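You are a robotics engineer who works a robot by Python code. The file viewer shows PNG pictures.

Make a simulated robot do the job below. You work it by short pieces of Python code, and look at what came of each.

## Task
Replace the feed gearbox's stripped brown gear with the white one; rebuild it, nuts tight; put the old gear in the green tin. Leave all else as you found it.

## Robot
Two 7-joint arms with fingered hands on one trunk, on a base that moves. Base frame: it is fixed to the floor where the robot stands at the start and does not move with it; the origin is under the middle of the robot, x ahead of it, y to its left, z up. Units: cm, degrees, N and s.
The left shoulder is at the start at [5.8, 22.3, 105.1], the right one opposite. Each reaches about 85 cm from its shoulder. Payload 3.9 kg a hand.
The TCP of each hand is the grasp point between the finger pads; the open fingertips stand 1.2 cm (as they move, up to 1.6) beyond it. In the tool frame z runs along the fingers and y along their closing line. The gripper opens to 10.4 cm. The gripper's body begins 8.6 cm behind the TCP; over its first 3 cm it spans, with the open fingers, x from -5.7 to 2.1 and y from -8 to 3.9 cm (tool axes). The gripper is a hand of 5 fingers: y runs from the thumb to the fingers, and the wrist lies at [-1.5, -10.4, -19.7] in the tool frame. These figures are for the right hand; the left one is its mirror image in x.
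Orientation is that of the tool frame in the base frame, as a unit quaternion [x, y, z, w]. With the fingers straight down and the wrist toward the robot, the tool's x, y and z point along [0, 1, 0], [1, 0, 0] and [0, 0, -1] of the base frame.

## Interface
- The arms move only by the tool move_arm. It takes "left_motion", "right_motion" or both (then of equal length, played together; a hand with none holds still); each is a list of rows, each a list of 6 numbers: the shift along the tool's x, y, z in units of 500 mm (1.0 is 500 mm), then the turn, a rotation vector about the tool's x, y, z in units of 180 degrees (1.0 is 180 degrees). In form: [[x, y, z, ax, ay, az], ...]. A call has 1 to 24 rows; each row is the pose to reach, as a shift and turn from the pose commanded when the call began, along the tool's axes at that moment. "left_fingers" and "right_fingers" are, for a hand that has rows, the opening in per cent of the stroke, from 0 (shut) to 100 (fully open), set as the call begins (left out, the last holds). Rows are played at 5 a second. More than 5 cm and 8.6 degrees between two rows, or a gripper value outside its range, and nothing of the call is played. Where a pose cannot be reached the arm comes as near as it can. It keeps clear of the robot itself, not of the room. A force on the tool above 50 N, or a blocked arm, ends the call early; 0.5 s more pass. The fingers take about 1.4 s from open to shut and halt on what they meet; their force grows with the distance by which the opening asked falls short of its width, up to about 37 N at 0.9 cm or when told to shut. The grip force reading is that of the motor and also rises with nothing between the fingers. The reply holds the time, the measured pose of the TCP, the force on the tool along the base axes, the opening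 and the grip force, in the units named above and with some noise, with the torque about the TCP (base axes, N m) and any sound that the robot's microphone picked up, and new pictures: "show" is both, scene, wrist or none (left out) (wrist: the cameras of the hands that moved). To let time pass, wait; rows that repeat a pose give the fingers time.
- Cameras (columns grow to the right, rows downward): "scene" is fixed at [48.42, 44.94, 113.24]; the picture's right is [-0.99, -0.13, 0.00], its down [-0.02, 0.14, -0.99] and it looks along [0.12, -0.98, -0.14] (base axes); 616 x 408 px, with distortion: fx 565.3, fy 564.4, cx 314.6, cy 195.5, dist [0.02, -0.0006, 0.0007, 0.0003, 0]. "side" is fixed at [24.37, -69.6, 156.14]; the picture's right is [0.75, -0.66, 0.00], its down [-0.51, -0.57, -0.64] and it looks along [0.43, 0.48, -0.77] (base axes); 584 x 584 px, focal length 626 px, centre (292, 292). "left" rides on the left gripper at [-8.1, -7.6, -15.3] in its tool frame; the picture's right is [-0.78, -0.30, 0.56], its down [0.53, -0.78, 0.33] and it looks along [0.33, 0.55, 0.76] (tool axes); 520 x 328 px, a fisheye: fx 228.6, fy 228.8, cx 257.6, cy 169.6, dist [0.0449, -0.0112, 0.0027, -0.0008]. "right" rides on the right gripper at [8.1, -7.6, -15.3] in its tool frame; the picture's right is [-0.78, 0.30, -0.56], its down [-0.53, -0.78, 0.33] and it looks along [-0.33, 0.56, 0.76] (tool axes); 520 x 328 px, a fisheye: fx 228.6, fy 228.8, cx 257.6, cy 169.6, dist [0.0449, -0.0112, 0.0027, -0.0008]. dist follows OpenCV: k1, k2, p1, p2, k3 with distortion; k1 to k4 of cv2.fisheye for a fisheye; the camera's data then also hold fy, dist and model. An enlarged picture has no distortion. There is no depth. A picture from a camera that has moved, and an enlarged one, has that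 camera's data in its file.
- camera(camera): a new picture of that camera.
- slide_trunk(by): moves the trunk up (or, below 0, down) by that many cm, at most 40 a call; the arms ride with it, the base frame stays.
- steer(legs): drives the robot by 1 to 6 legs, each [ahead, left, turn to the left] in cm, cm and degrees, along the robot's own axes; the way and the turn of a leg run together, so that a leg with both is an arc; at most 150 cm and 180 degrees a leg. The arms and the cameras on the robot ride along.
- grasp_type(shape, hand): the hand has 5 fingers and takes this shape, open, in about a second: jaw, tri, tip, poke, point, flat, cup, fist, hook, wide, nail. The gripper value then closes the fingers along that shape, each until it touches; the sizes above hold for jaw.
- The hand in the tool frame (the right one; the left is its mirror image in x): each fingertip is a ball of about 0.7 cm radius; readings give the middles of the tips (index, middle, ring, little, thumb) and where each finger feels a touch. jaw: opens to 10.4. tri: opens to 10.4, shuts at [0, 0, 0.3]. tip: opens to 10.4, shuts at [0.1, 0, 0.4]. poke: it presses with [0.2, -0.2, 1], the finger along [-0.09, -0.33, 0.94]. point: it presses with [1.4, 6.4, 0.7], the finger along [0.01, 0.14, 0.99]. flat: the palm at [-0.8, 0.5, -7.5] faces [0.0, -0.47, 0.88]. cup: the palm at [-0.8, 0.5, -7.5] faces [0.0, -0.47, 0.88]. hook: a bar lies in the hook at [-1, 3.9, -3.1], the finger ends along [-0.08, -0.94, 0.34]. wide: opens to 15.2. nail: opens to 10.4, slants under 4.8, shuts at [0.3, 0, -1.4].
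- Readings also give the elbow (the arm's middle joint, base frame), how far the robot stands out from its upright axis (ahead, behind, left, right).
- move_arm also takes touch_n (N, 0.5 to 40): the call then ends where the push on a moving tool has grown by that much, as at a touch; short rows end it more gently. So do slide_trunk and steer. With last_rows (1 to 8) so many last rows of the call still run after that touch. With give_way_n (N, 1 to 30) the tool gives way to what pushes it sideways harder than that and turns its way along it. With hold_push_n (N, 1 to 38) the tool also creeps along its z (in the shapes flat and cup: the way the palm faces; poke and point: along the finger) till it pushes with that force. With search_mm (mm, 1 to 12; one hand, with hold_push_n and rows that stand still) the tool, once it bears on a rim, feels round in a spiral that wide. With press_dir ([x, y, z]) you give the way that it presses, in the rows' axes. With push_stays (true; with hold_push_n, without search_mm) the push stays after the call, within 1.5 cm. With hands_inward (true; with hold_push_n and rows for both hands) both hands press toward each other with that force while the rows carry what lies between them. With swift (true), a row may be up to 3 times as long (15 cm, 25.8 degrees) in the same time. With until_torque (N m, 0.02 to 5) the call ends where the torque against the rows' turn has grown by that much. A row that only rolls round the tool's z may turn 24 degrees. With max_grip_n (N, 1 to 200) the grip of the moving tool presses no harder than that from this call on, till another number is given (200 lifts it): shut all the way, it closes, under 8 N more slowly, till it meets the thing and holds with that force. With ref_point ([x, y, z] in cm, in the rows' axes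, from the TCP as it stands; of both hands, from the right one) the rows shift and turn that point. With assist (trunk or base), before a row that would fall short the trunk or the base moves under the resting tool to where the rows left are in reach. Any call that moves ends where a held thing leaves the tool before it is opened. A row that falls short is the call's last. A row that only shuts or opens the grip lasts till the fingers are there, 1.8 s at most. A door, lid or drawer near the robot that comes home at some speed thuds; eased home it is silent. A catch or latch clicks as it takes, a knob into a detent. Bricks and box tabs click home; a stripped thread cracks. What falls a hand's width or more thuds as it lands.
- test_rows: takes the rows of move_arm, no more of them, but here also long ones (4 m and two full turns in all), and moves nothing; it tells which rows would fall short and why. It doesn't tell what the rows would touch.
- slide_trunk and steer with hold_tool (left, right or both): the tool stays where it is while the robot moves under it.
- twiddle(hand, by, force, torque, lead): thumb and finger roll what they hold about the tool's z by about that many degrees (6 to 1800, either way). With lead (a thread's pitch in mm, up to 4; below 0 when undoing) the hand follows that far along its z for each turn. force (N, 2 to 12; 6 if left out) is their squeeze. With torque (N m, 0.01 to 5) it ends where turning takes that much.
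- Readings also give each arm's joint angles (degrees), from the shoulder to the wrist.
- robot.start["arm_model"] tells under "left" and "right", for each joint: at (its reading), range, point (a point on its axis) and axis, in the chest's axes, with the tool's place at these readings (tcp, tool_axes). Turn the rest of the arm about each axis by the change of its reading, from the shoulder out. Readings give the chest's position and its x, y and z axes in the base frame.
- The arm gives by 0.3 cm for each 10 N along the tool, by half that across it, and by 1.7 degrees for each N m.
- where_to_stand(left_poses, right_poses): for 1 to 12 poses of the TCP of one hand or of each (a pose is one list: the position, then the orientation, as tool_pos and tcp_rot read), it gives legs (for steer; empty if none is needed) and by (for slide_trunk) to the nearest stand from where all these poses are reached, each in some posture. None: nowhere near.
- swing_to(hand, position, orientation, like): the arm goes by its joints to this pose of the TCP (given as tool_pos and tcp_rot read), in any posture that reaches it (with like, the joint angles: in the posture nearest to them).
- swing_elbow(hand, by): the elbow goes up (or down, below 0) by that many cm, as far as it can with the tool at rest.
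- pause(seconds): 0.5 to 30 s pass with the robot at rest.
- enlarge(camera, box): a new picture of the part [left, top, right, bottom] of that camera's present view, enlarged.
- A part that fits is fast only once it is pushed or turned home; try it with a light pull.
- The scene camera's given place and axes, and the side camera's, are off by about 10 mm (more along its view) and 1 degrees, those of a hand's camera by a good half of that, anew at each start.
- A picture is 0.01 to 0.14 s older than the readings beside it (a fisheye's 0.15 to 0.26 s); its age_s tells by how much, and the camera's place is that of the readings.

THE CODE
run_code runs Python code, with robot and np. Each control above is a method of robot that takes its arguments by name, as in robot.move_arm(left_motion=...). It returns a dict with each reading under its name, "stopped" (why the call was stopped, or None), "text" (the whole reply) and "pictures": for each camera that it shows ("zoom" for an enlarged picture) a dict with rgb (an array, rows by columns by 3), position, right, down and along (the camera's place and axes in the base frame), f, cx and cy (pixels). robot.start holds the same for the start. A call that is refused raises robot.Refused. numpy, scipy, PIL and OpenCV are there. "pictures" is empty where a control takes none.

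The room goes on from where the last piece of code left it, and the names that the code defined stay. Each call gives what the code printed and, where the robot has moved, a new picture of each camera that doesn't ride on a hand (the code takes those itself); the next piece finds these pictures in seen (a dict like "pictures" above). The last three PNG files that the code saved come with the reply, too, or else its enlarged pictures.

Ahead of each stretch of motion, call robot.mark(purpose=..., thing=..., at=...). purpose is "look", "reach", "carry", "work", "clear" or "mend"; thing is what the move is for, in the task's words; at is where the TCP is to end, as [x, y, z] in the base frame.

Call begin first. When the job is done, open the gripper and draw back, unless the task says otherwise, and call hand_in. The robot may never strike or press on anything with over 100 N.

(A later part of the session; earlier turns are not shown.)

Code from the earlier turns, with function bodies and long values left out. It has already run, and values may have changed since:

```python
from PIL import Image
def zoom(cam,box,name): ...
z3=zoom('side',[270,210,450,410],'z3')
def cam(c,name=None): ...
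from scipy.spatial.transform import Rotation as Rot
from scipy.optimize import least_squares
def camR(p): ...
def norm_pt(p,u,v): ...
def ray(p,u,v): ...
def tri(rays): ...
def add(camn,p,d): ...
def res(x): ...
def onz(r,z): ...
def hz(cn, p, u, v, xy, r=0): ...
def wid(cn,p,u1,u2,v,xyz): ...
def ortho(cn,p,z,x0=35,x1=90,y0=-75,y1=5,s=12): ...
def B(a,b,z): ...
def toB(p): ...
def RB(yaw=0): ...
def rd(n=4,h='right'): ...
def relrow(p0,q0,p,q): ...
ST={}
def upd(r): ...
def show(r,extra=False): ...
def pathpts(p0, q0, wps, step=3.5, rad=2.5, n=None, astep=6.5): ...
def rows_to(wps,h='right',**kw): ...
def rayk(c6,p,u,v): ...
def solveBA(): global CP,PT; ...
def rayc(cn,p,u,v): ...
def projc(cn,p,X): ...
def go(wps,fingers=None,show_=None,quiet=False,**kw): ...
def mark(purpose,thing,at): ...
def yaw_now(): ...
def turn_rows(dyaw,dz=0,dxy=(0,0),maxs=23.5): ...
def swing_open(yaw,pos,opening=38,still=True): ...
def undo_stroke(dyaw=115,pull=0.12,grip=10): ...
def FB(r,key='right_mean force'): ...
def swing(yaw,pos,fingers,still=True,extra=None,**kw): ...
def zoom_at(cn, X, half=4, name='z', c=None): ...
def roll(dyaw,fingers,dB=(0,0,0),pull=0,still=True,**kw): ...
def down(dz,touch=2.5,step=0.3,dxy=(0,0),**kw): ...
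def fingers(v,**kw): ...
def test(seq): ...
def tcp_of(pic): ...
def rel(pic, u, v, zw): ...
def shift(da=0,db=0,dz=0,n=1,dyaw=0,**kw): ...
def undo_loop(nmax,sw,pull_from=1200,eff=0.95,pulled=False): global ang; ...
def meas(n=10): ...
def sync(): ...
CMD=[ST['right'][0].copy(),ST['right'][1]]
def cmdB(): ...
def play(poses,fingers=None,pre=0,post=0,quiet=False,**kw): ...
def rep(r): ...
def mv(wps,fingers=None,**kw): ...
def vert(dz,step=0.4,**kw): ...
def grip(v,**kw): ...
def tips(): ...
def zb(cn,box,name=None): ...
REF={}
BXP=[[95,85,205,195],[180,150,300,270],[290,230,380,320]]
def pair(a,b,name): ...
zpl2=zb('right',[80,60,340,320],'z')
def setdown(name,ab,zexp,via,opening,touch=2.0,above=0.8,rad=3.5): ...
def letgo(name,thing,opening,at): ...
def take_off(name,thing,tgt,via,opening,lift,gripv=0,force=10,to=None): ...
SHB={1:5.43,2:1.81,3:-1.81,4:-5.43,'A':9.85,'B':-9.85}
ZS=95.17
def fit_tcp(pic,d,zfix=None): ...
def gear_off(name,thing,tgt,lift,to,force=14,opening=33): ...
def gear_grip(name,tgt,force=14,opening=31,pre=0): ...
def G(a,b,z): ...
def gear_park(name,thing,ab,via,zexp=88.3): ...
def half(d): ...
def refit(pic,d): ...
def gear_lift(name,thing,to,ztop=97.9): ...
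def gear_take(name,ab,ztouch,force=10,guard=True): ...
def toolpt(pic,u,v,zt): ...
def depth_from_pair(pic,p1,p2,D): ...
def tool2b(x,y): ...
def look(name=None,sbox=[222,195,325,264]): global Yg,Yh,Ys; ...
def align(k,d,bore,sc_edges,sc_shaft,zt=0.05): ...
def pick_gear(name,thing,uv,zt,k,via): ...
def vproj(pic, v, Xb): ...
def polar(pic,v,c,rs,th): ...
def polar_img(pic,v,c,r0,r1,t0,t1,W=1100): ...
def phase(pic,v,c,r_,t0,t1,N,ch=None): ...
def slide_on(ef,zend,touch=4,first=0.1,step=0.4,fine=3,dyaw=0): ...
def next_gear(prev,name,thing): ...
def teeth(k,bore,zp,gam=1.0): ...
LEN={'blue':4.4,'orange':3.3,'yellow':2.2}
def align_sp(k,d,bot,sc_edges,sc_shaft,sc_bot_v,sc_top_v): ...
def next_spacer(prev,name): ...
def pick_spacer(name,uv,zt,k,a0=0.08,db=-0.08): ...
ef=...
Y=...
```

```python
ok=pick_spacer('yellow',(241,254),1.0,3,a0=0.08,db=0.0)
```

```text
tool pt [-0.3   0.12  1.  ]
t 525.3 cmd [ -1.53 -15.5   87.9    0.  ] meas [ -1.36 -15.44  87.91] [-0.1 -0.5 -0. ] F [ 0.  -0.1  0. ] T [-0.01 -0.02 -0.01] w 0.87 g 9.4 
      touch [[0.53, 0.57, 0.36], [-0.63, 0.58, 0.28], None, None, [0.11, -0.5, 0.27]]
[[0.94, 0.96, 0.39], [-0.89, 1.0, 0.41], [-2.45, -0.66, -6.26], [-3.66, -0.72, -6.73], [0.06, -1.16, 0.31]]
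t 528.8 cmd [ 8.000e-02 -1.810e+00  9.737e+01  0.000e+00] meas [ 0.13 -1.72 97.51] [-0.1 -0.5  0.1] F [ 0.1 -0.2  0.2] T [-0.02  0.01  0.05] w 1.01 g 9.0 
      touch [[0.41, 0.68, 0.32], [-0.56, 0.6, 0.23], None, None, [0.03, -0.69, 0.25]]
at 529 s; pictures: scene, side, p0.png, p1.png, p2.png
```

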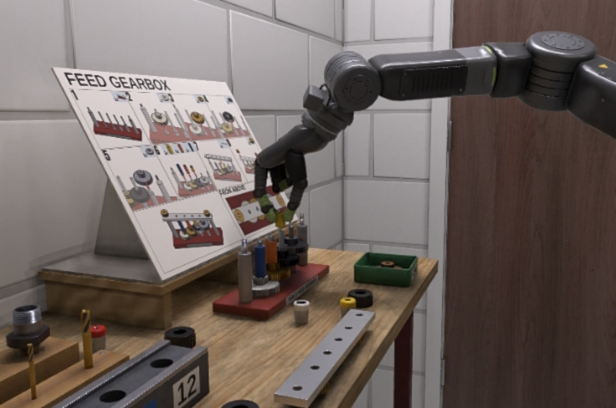

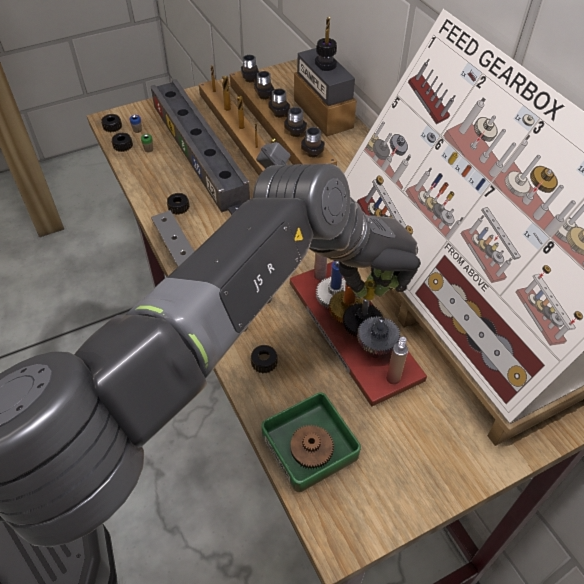

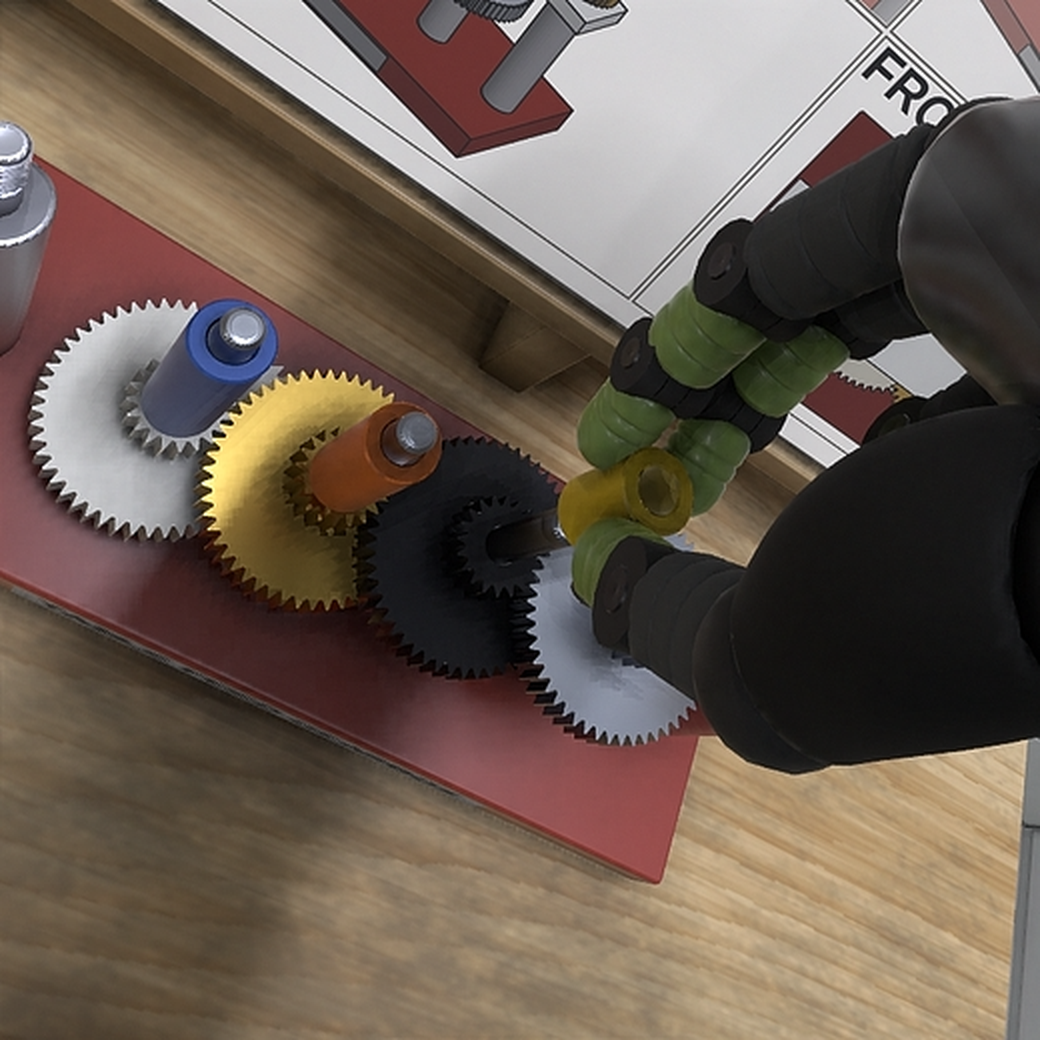

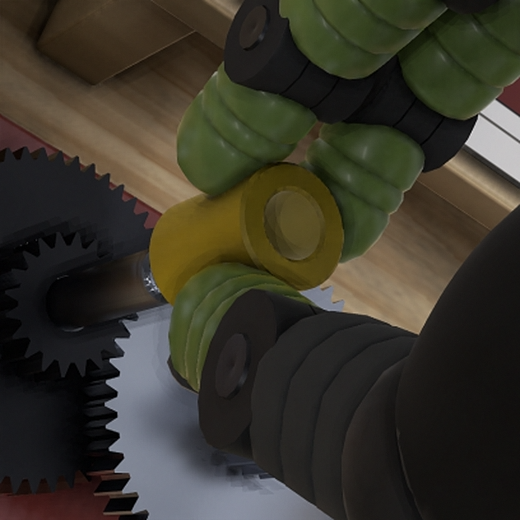

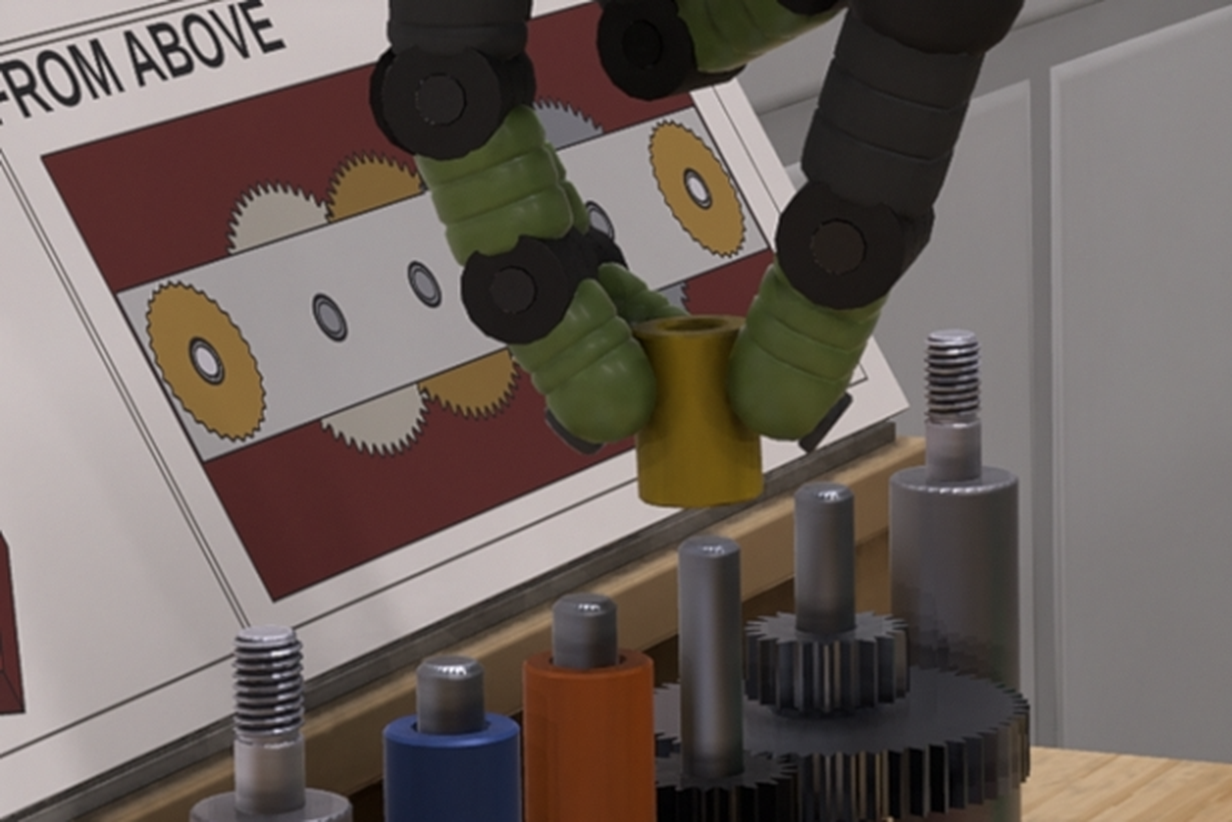

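```python
ef,v=align_sp(3,{1:(244,327),2:(417,433),(0,-1.81,92.2):(502,544),(-4.13,-11.47,87.57):(660,881)},(191,254),(639,763),(679,740),507,542)
r=slide_on(ef*np.array([0.35,0.6]),93.4,touch=4.5,first=0.15,step=0.3,fine=4); tips()
look(sbox=[222,215,325,284])
```

```text
tcp [ 7.000e-02 -1.760e+00  9.744e+01] [0.028 0.056 0.029 0.087] gap 0.62 tool pt [0.07 0.04 1.65] hand err [0.12 0.12] along scene right -0.16 scene err -0.11
err [0.08 0.11]
t 530.4 cmd [ 1.50e-01 -1.79e+00  9.68e+01  6.00e-02] meas [ 0.15 -1.79 96.8 ] [-0.1 -0.5  0.1] F [-1.4  0.7  0.8] T [0.01 0.02 0.  ] w 0.87 g 9.2 STOP stopped in row 6 (right hand): the force on the tool changed by as much as was asked; the commanded pose now lies on the row's line, as far along as t
      touch [[0.45, 0.66, 0.32], [-0.54, 0.61, 0.31], None, None, [-0.07, -0.64, 0.32]]
[[0.75, 0.87, 0.33], [-0.91, 1.0, 0.34], [-2.47, -0.4, -6.4], [-3.74, -0.6, -7.1], [-0.17, -1.21, 0.11]]
at 530 s; pictures: scene, side, p0.png, p1.png, p2.png
```

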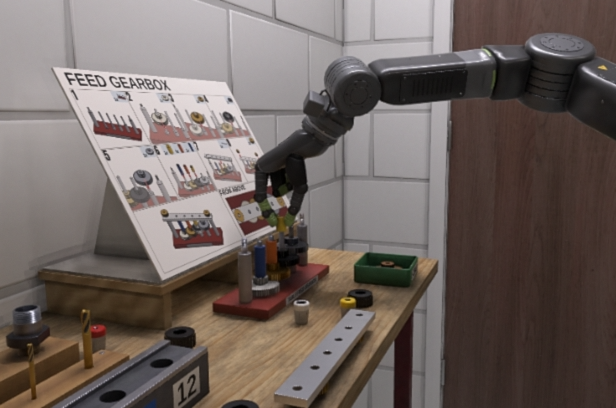

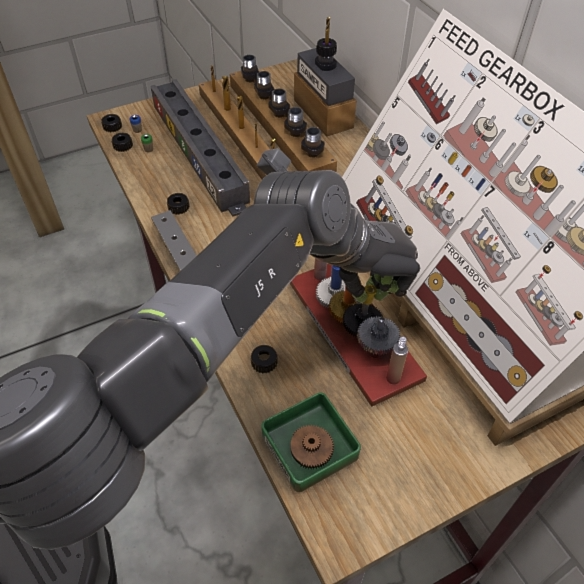

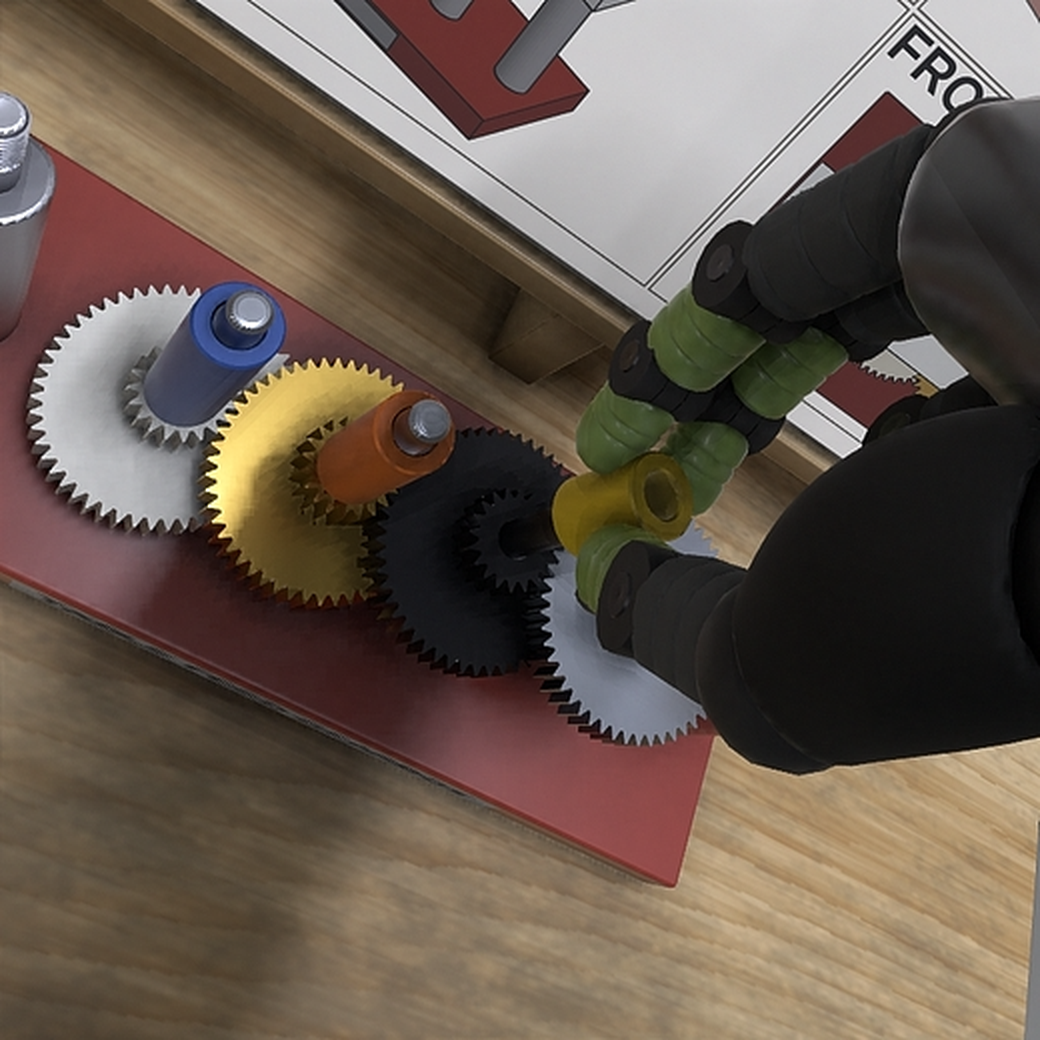

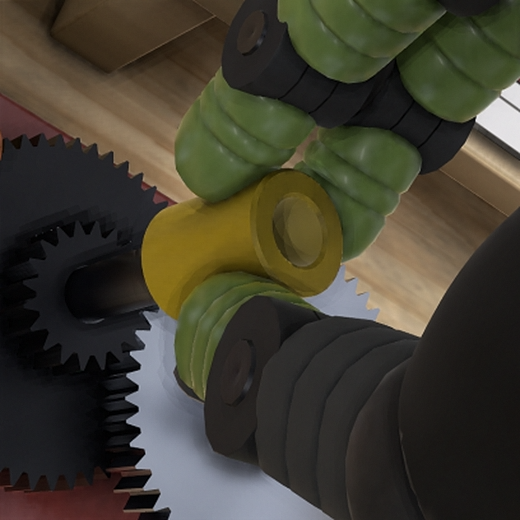

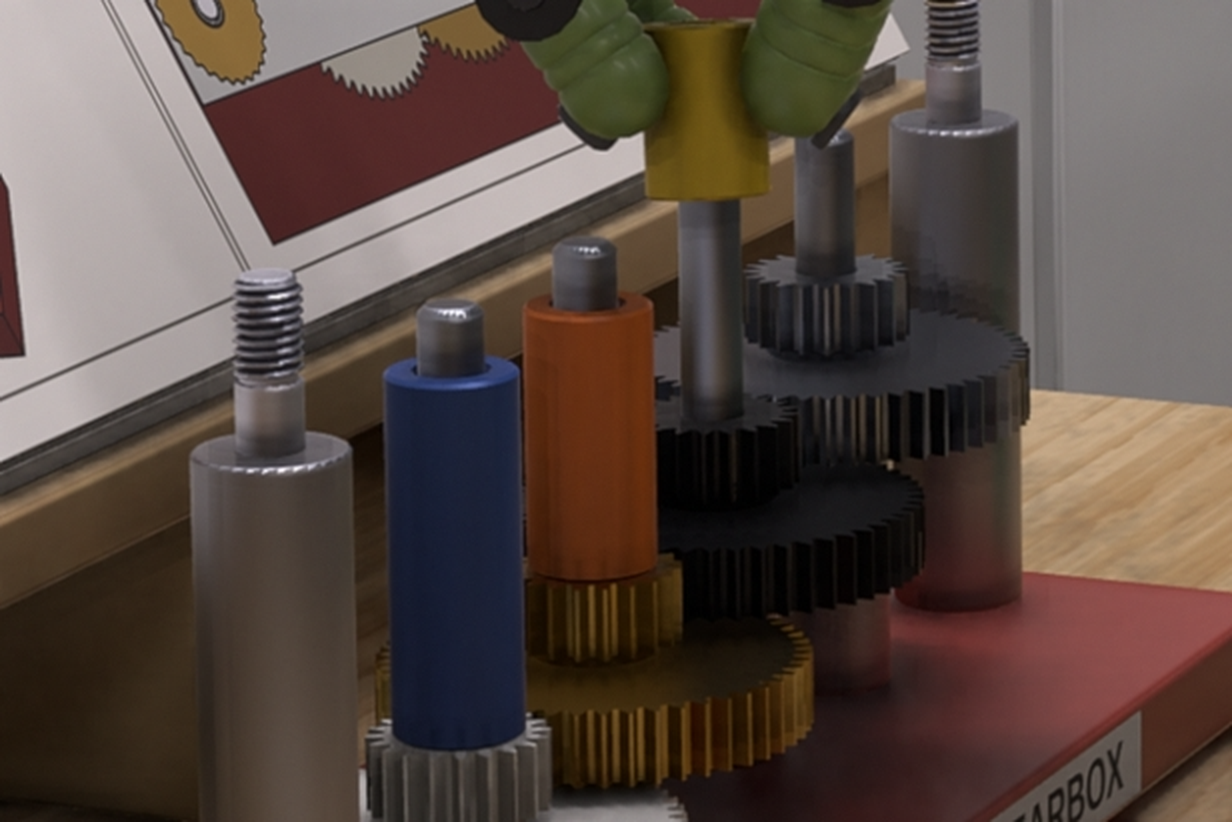

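```python
ef,v=align_sp(3,{1:(251,310),2:(430,419),(0,-1.81,92.2):(514,540),(-4.13,-11.47,87.57):(675,885)},(183,263),(646,770),(679,740),199,186)
print(fit_tcp(Yh,half({1:(251,310),2:(430,419)})))
for zt in (-0.4,-0.5,-0.6): print('top',zt,toolpt(Yg,298,231,zt).round(2))
for zt in (1.6,1.7,1.8): print('bot',zt,toolpt(Yg,183,263,zt).round(2))
zoom_at('side',B(0,-1.81,95.5),3,'p1'); zb('scene',[265,205,297,238],'p2');
```

```text
tcp [ 0.11 -1.88 96.61] [0.024 0.04  0.051 0.076] gap 0.0 tool pt [ 0.23 -0.22  1.44] hand err [-0.1   0.17] along scene right 0.02 scene err -0.02
err [-0.07  0.18]
(array([ 0.  , -1.85, 96.88]), array([0.004, 0.004]))
top -0.4 [-0.2   0.15 -0.4 ]
top -0.5 [-0.14  0.1  -0.5 ]
top -0.6 [-0.08  0.05 -0.6 ]
bot 1.6 [ 0.16 -0.15  1.6 ]
bot 1.7 [ 0.11 -0.11  1.7 ]
bot 1.8 [ 0.06 -0.07  1.8 ]
at 530 s; pictures: p1.png, p2.png
```

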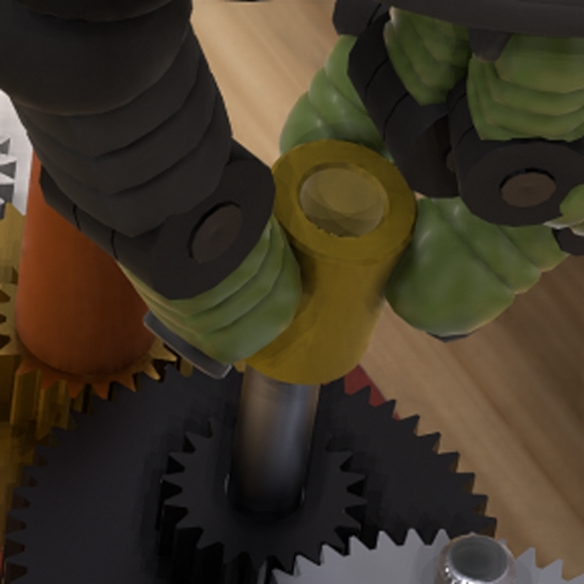

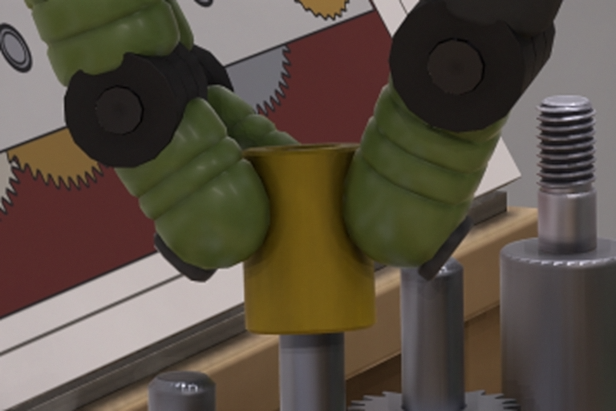

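```python
c=cmdB(); ab=c[:2]+np.array([-0.16,0.14])
poses=[(B(*(c[:2]+np.array([-0.08,0.07])),c[2]-0.08),RB()),(B(*ab,c[2]-0.18),RB())]+[(B(*ab,zz),RB()) for zz in np.arange(c[2]-0.4,93.3,-0.25)]
r=play(poses,touch_n=6)
if r['stopped']: CMD[:]=[B(*ab,ST['right'][0][2]),RB()]
tips(); look(sbox=[222,215,325,284])
```

```text
t 534.2 cmd [ 3.000e-02 -1.720e+00  9.392e+01 -1.000e-02] meas [ 3.000e-02 -1.720e+00  9.392e+01] [-0.1 -0.6 -0. ] F [ 1.2 -0.   2. ] T [0.01 0.01 0.  ] w 0.88 g 8.4 STOP stopped in row 15 (right hand): the force on the tool changed by as much as was asked; the commanded pose now lies on the row's line, as far along as 
      touch [[0.54, 0.67, 0.35], [-0.65, 0.58, 0.41], None, None, [-0.1, -0.61, 0.35]]
[[0.83, 0.9, 0.35], [-0.85, 0.97, 0.32], [-2.47, -0.4, -6.4], [-3.74, -0.6, -7.1], [-0.22, -1.22, 0.31]]
at 534 s; pictures: scene, side, p0.png, p1.png, p2.png
```

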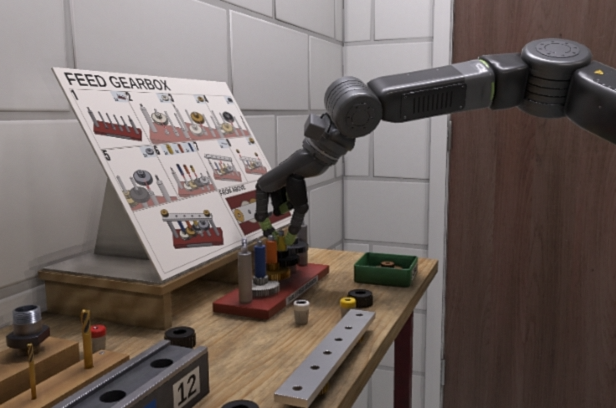

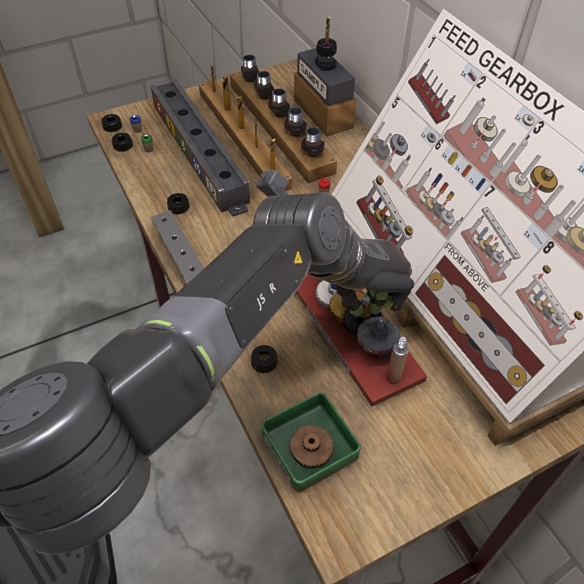

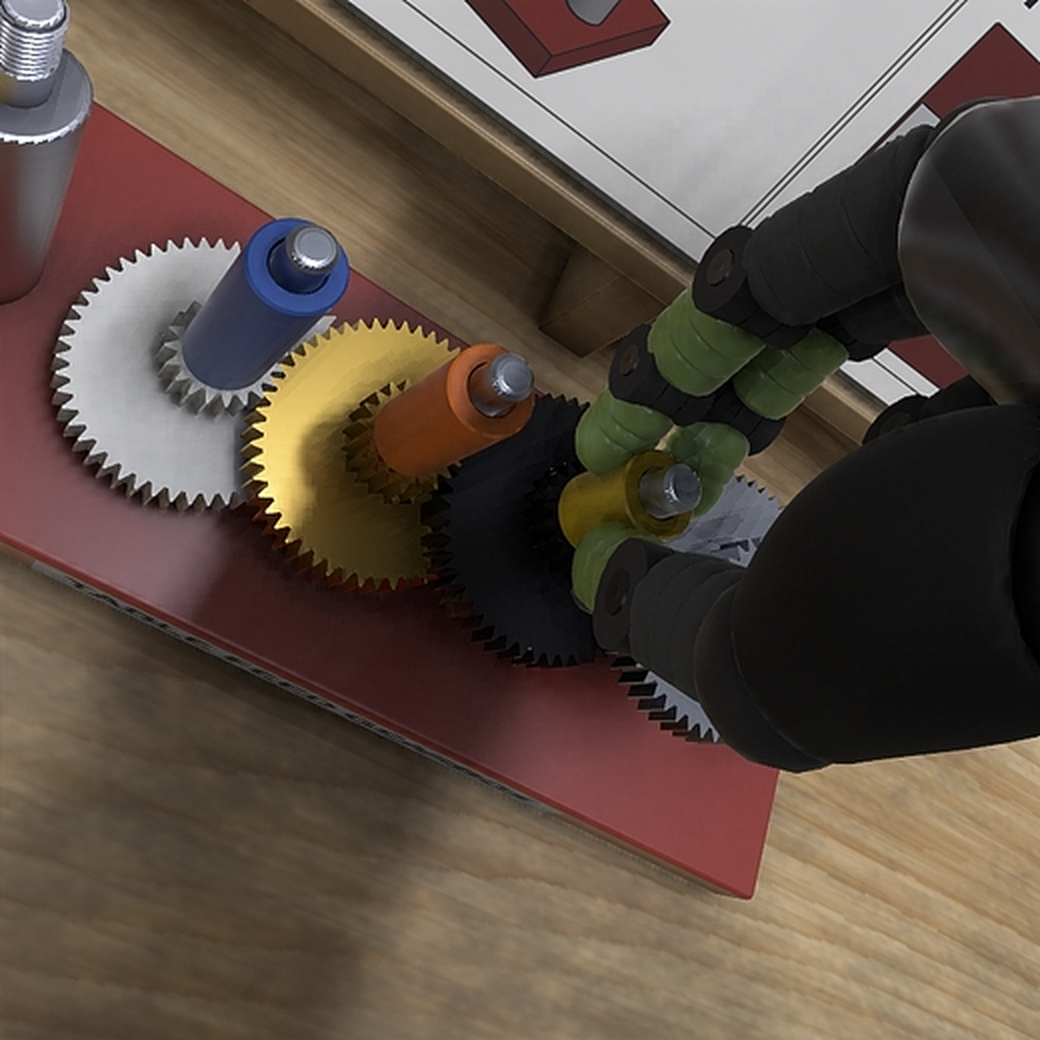

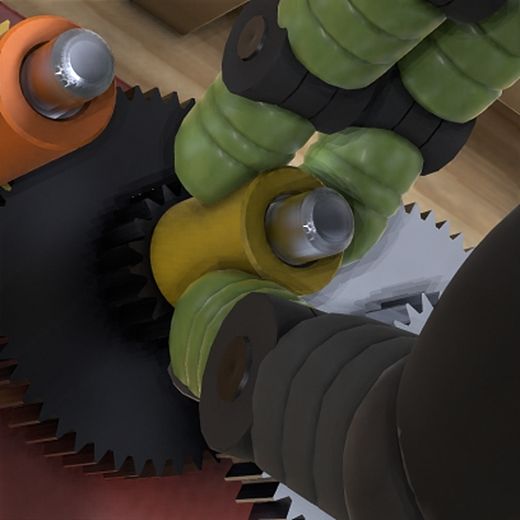

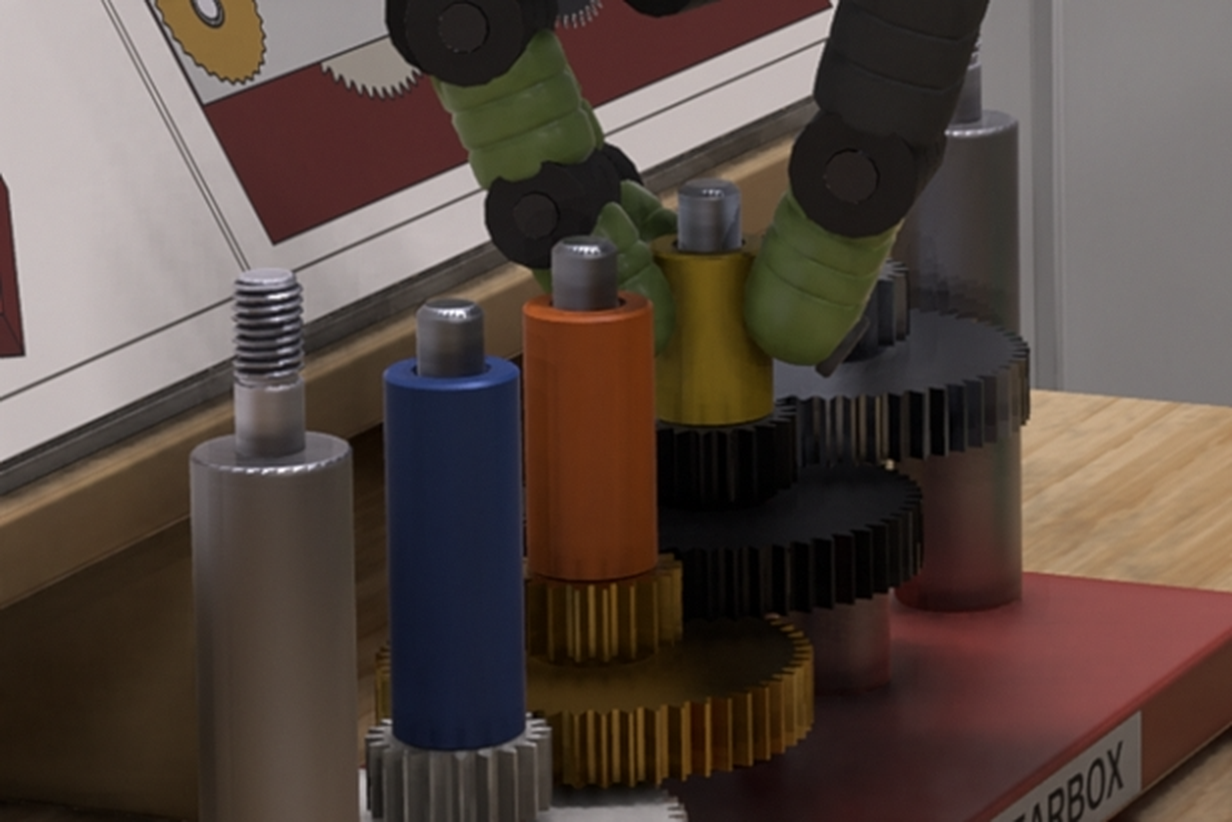

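```python
mark('clear','yellow spacer',B(*cmdB()[:2],99))
r=grip(30)
mark('reach','top plate of the gearbox',B(-16.2,20.7,88.6))
r=mv([B(*cmdB()[:2],99.5),B(-12,14,98),B(-16.2,20.7,95),B(-16.2,20.7,88.75)],rad=3.5,step=3,fingers=43)
zn=zb('right',[80,60,340,320]); pair(zpl2,zn,'p0')
s=zb('scene',[222,215,325,284],'p2')
```

```text
t 535.9 cmd [-0.11 -1.73 93.92  0.  ] meas [-7.000e-02 -1.740e+00  9.393e+01] [-0.1 -0.5 -0. ] F [ 0.1 -0.3  0.7] T [ 0.   -0.02  0.04] w 3.23 g 0.1 
t 540.3 cmd [-16.2   20.7   88.75   0.  ] meas [-15.95  20.89  88.62] [-0.1 -0.5 -0. ] F [-0.4 -0.6 -1. ] T [ 0.02  0.03 -0.04] w 4.52 g 0.1
at 540 s; pictures: scene, side, p0.png, p2.png
```

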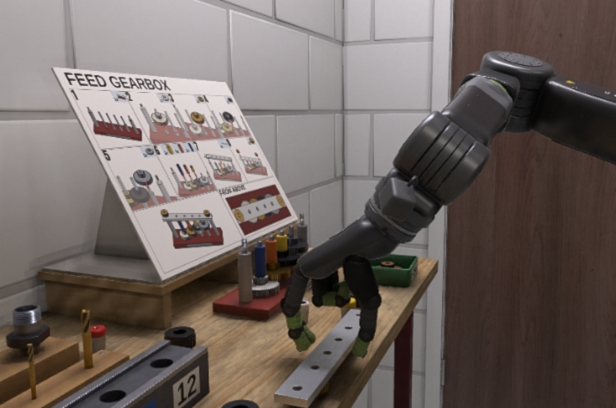

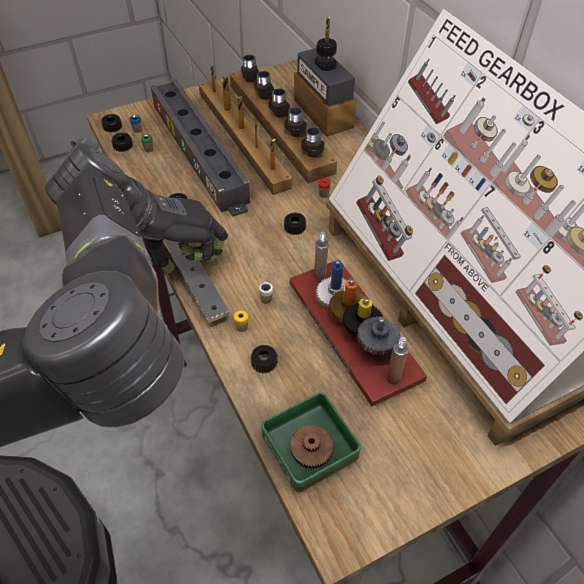

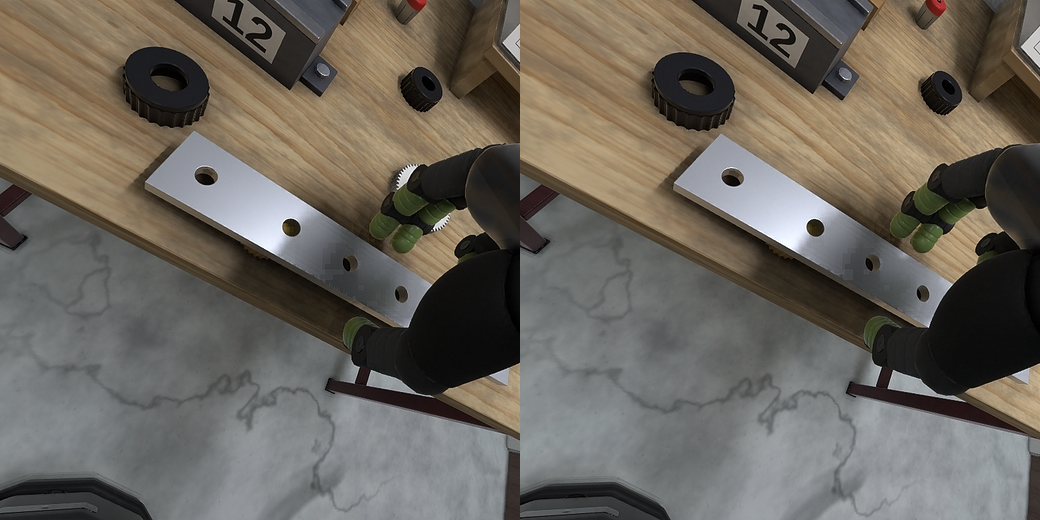

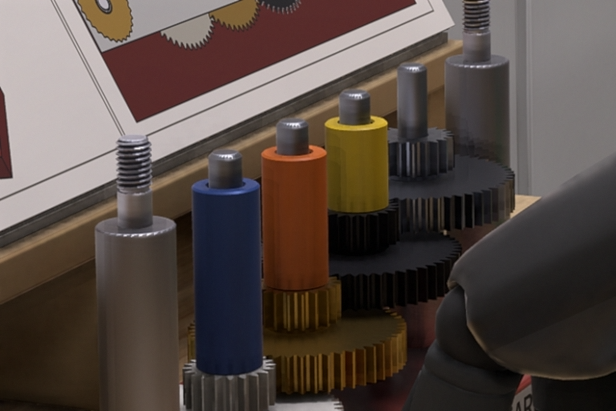

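```python
def plate_in_tool(pic,d):
    # translation of the plate (top centre) in the tool frame, plate parallel to tool x
    p,q=tcp_of(pic); rs=[]
    for k,(u,v) in d.items():
        o,dv=rayc('right',pic,u,v); rs.append((q.inv().apply(o-p)-np.array([SHB[k],0,0]),q.inv().apply(dv)))
    x,e=tri(rs); return x.round(2),np.round(e,2)
t0=plate_in_tool(zpl2,{'A':(206,176),1:(291,227.5),2:(350,263),3:(402,294)}); t1=plate_in_tool(zn,{'A':(213,177.5),1:(295,228),2:(352,263),3:(403,293.5)})
print(t0,t1)
d=t1[0]-t0[0]; print(d)
c=cmdB(); tgt=c[:3]+np.array([d[1],d[0],-d[2]-0.05]); print(tgt)
r=play([(B(*tgt),RB())],post=1)
r=play([],fingers=0,pre=2,max_grip_n=16); tips()
cur=[zb('right',b) for b in BXP]; pair(REF['plate_on'][0],cur[0],'p0'); pair(REF['plate_on'][1],cur[1],'p1')
```

```text
(array([ 0.03, -0.18,  0.16]), array([0.1 , 0.04, 0.03, 0.11])) (array([-0.21,  0.02,  0.43]), array([0.07, 0.03, 0.03, 0.09]))
[-0.24  0.2   0.27]
[-16.    20.46  88.43]
t 541.4 cmd [-16.    20.46  88.43   0.  ] meas [-15.85  20.49  88.28] [-0.1 -0.5 -0. ] F [ 0.4  0.6 -1. ] T [-0.02  0.03  0.01] w 4.52 g 0.1 
t 542.9 cmd [-16.    20.46  88.43   0.  ] meas [-15.88  20.54  88.32] [-0.1 -0.5 -0. ] F [ 0.1  0.1 -0.1] T [ 0.03 -0.02  0.03] w 2.87 g 16.2 
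      touch [[0.94, 1.44, 0.46], [-0.89, 1.43, 0.33], None, None, [0.03, -1.87, 0.32]]
[[0.87, 1.88, 0.41], [-0.82, 1.89, 0.32], [-2.48, -0.77, -5.68], [-3.69, -0.83, -6.36], [-0.1, -2.41, 0.34]]
at 543 s; pictures: scene, side, p0.png, p1.png
```

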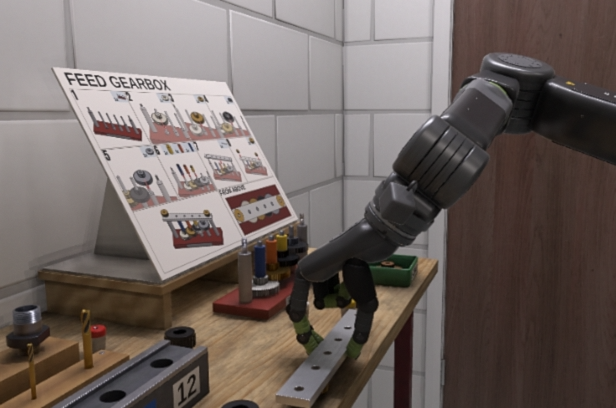

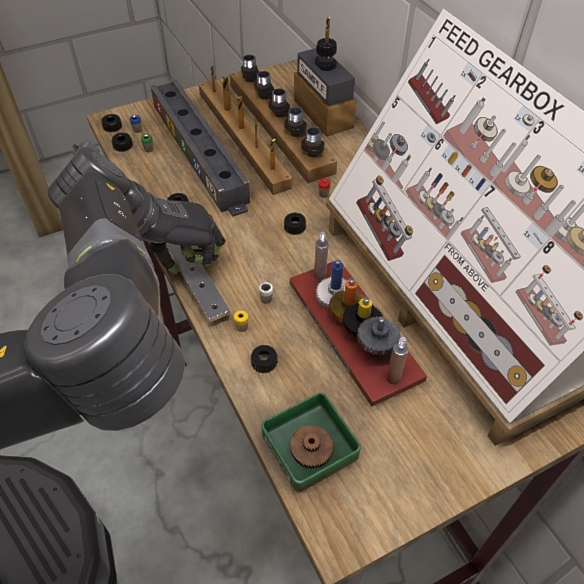

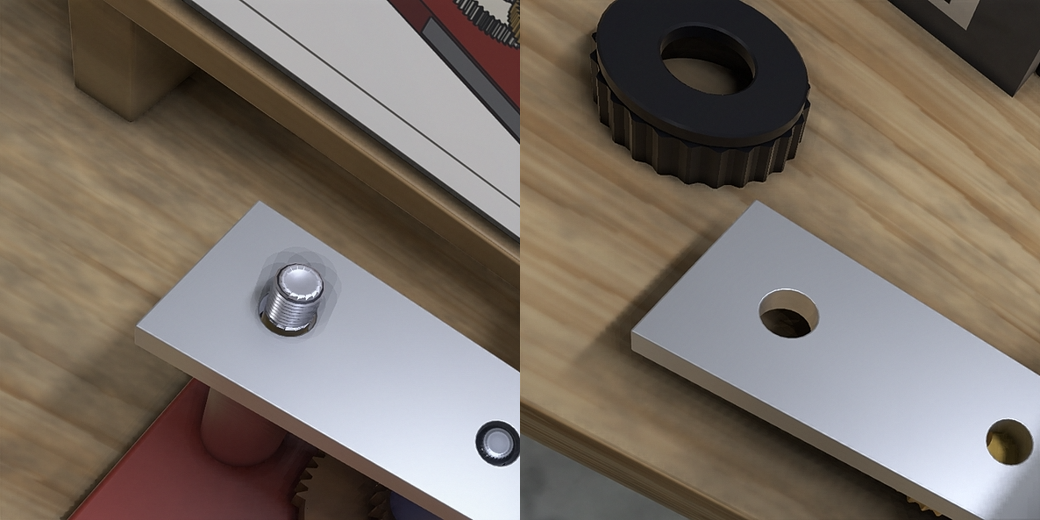

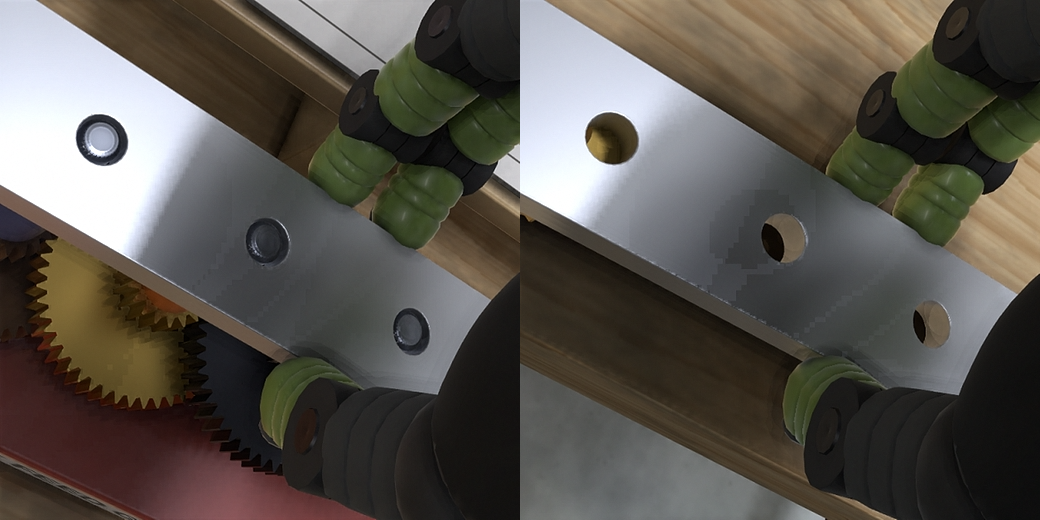

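```python
mark('carry','top plate of the gearbox',B(0.1,0,95.2))
c=cmdB()
r=mv([B(c[0],c[1],94),B(-12,14,99.5),B(0.15,-0.1,100.3),B(0.15,-0.1,97.5)],rad=3.5,step=2.8,post=1)
def look_plate():
    global cur,Ys,Yd
    cur=[zb('right',b) for b in BXP]
    Ys=zb('scene',[222,200,325,269]); Yd=zb('side',[360,300,430,370])
    pair(cur[0],cur[1],'p0'); Image.fromarray(Ys['rgb']).resize((1232,822),Image.LANCZOS).save('p2.png'); Image.fromarray(Yd['rgb']).save('p1.png')
look_plate()
```

```text
t 547.0 cmd [ 0.15 -0.1  97.5   0.  ] meas [ 0.19 -0.27 97.45] [-0.1 -0.5  0.1] F [ 0.4  0.3 -1.1] T [-0.02 -0.    0.02] w 2.62 g 16.3 
      touch [[0.78, 1.35, 0.46], [-0.92, 1.35, 0.26], None, None, [-0.1, -1.87, 0.33]]
at 547 s; pictures: scene, side, p0.png, p2.png, p1.png
```

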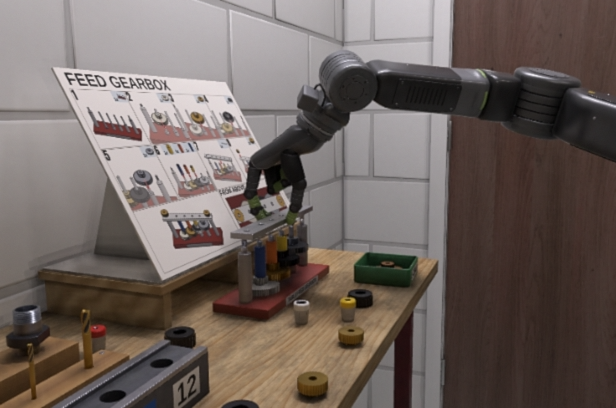

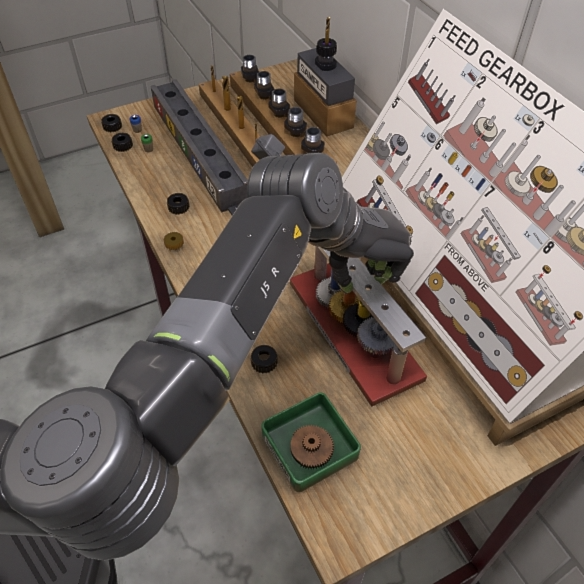

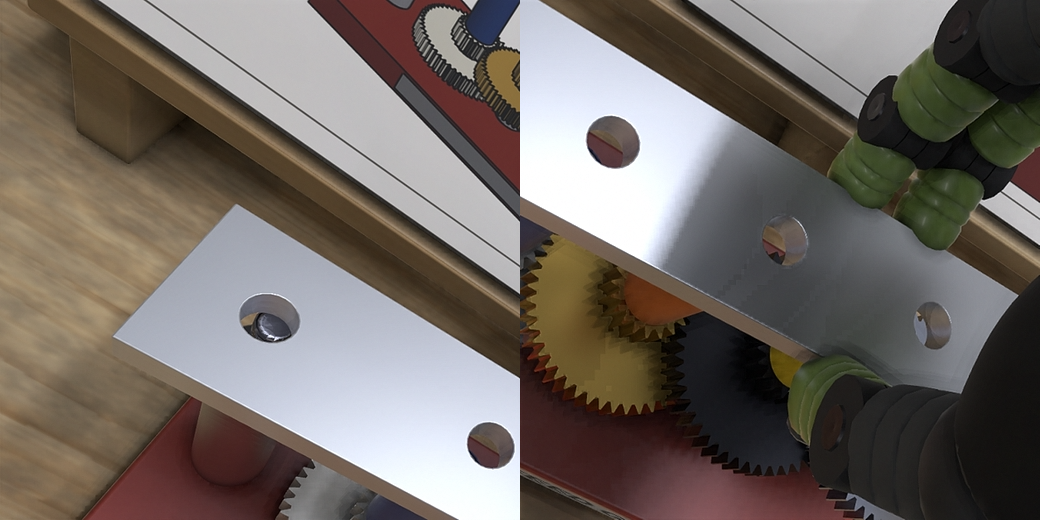

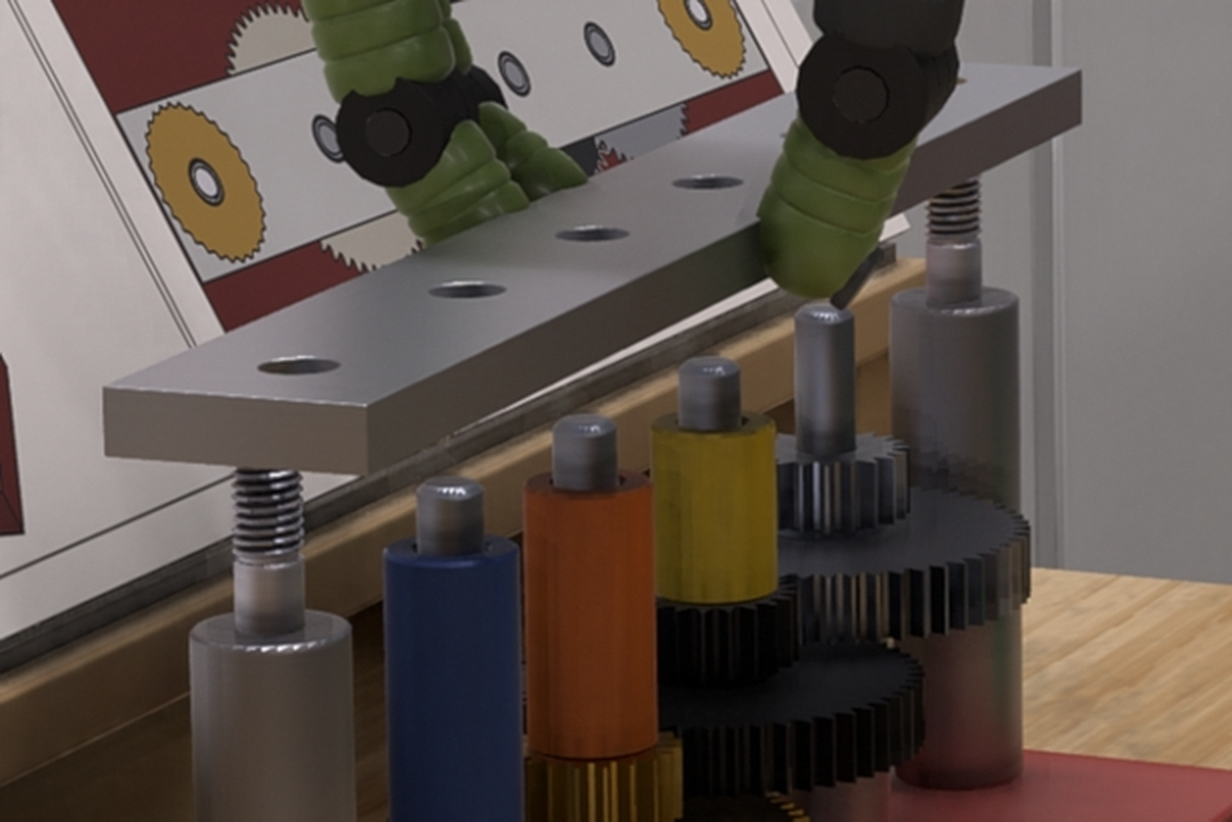

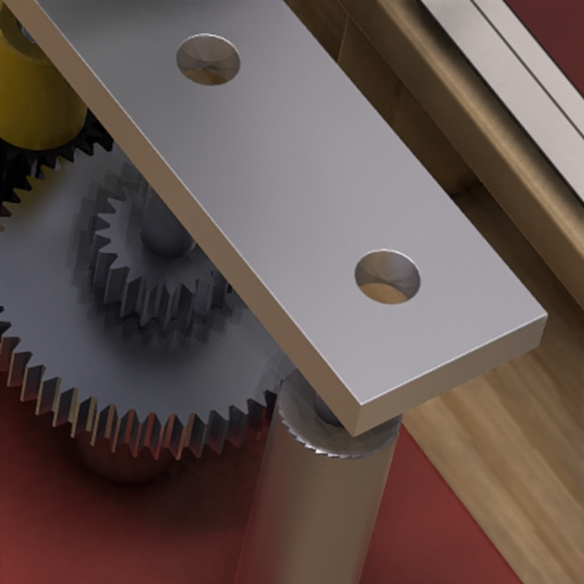

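```python
PM={'A':(0,9.85,95.3),1:(0,5.43,95.3),2:(0,1.81,95.3),3:(0,-1.81,95.3),4:(0,-5.43,95.3),'B':(0,-9.85,95.3),
    'BL':(1.6,11.45,95.3),'FL':(-1.6,11.45,95.3),'FR':(-1.6,-11.45,95.3),'BR':(1.6,-11.45,95.3),'FLb':(-1.6,11.45,94.5),'BLb':(1.6,11.45,94.5),'FRb':(-1.6,-11.45,94.5)}
def resid_ref(cn,pic,d):
    out={k:((np.array(uv)-projc(cn,pic,B(*PM[k]))[0])/pic['f']*85) for k,uv in d.items()}
    print(cn,{k:v.round(3) for k,v in out.items()}); return np.mean(list(out.values()),0)/85
OFS={'scene':resid_ref('scene',REF['plate_on_scene'],{1:(224.5,236.5),2:(292,205),3:(354,176.5),'BL':(36,291),'FL':(164,300),'FR':(551,116)}),
     'side':resid_ref('side',z3,{3:(311,257.5),4:(355.5,317),'FR':(403,437),'BR':(467,408)})}
print('studs',projc('scene',Ys,[B(0,9.85,96.4),B(0,-9.85,96.4)])*2+OFS['scene']*Ys['f']*2)
def fit_plate(ob):
    def tf(x,p): 
        c=np.array([0,0,95.3]); return Rot.from_rotvec(np.radians(x[3:])).apply(np.array(p)-c)+c+x[:3]
    def res(x):
        r=[]
        for cn,pic,d in ob:
            for k,uv in d.items(): r+=list((projc(cn,pic,B(*tf(x,PM[k])))[0]+OFS[cn]*pic['f']-np.array(uv))/pic['f']*85)
        return r
    s=least_squares(res,[0,0,2,0,0,0]); print('pose',s.x.round(2),'rms',np.sqrt(np.mean(s.fun**2)).round(3))
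    for k in 'AB': print(k,'bottom of hole off by',(tf(s.x,np.array(PM[k])-[0,0,.8])-[PM[k][0],PM[k][1],96.43]).round(2))
    return s.x
xp=fit_plate([('scene',Ys,half({'A':(299,365.5),1:(468,289),2:(592.5,233),3:(707,182),'BL':(104,388),'FL':(367,406),'FLb':(369,474),'BLb':(105,456),'FR':(1081,70),'FRb':(1082,123)})),
           ('side',Yd,{4:(208.5,59),'B':(388,276.5),'FR':(360,405),'BR':(547,314),'FRb':(353,436)})])
```

```text
scene {1: array([-0.003,  0.   ]), 2: array([-0.006, -0.006]), 3: array([-0.016,  0.003]), 'BL': array([0.04 , 0.055]), 'FL': array([ 0.008, -0.02 ]), 'FR': array([-0.032,  0.074])}
side {3: array([-0.013, -0.021]), 4: array([-0.025, -0.015]), 'FR': array([ 0.014, -0.062]), 'BR': array([-0.088, -0.026])}
studs [[265.04878226 461.58644802]
 [953.3417611  162.53960175]]
pose [-0.08 -0.02  2.22  0.01  0.31  2.12] rms 0.017
A bottom of hole off by [-0.44 -0.03  0.29]
B bottom of hole off by [ 0.28 -0.02  0.29]
at 547 s; pictures: none, as the robot has not moved
```

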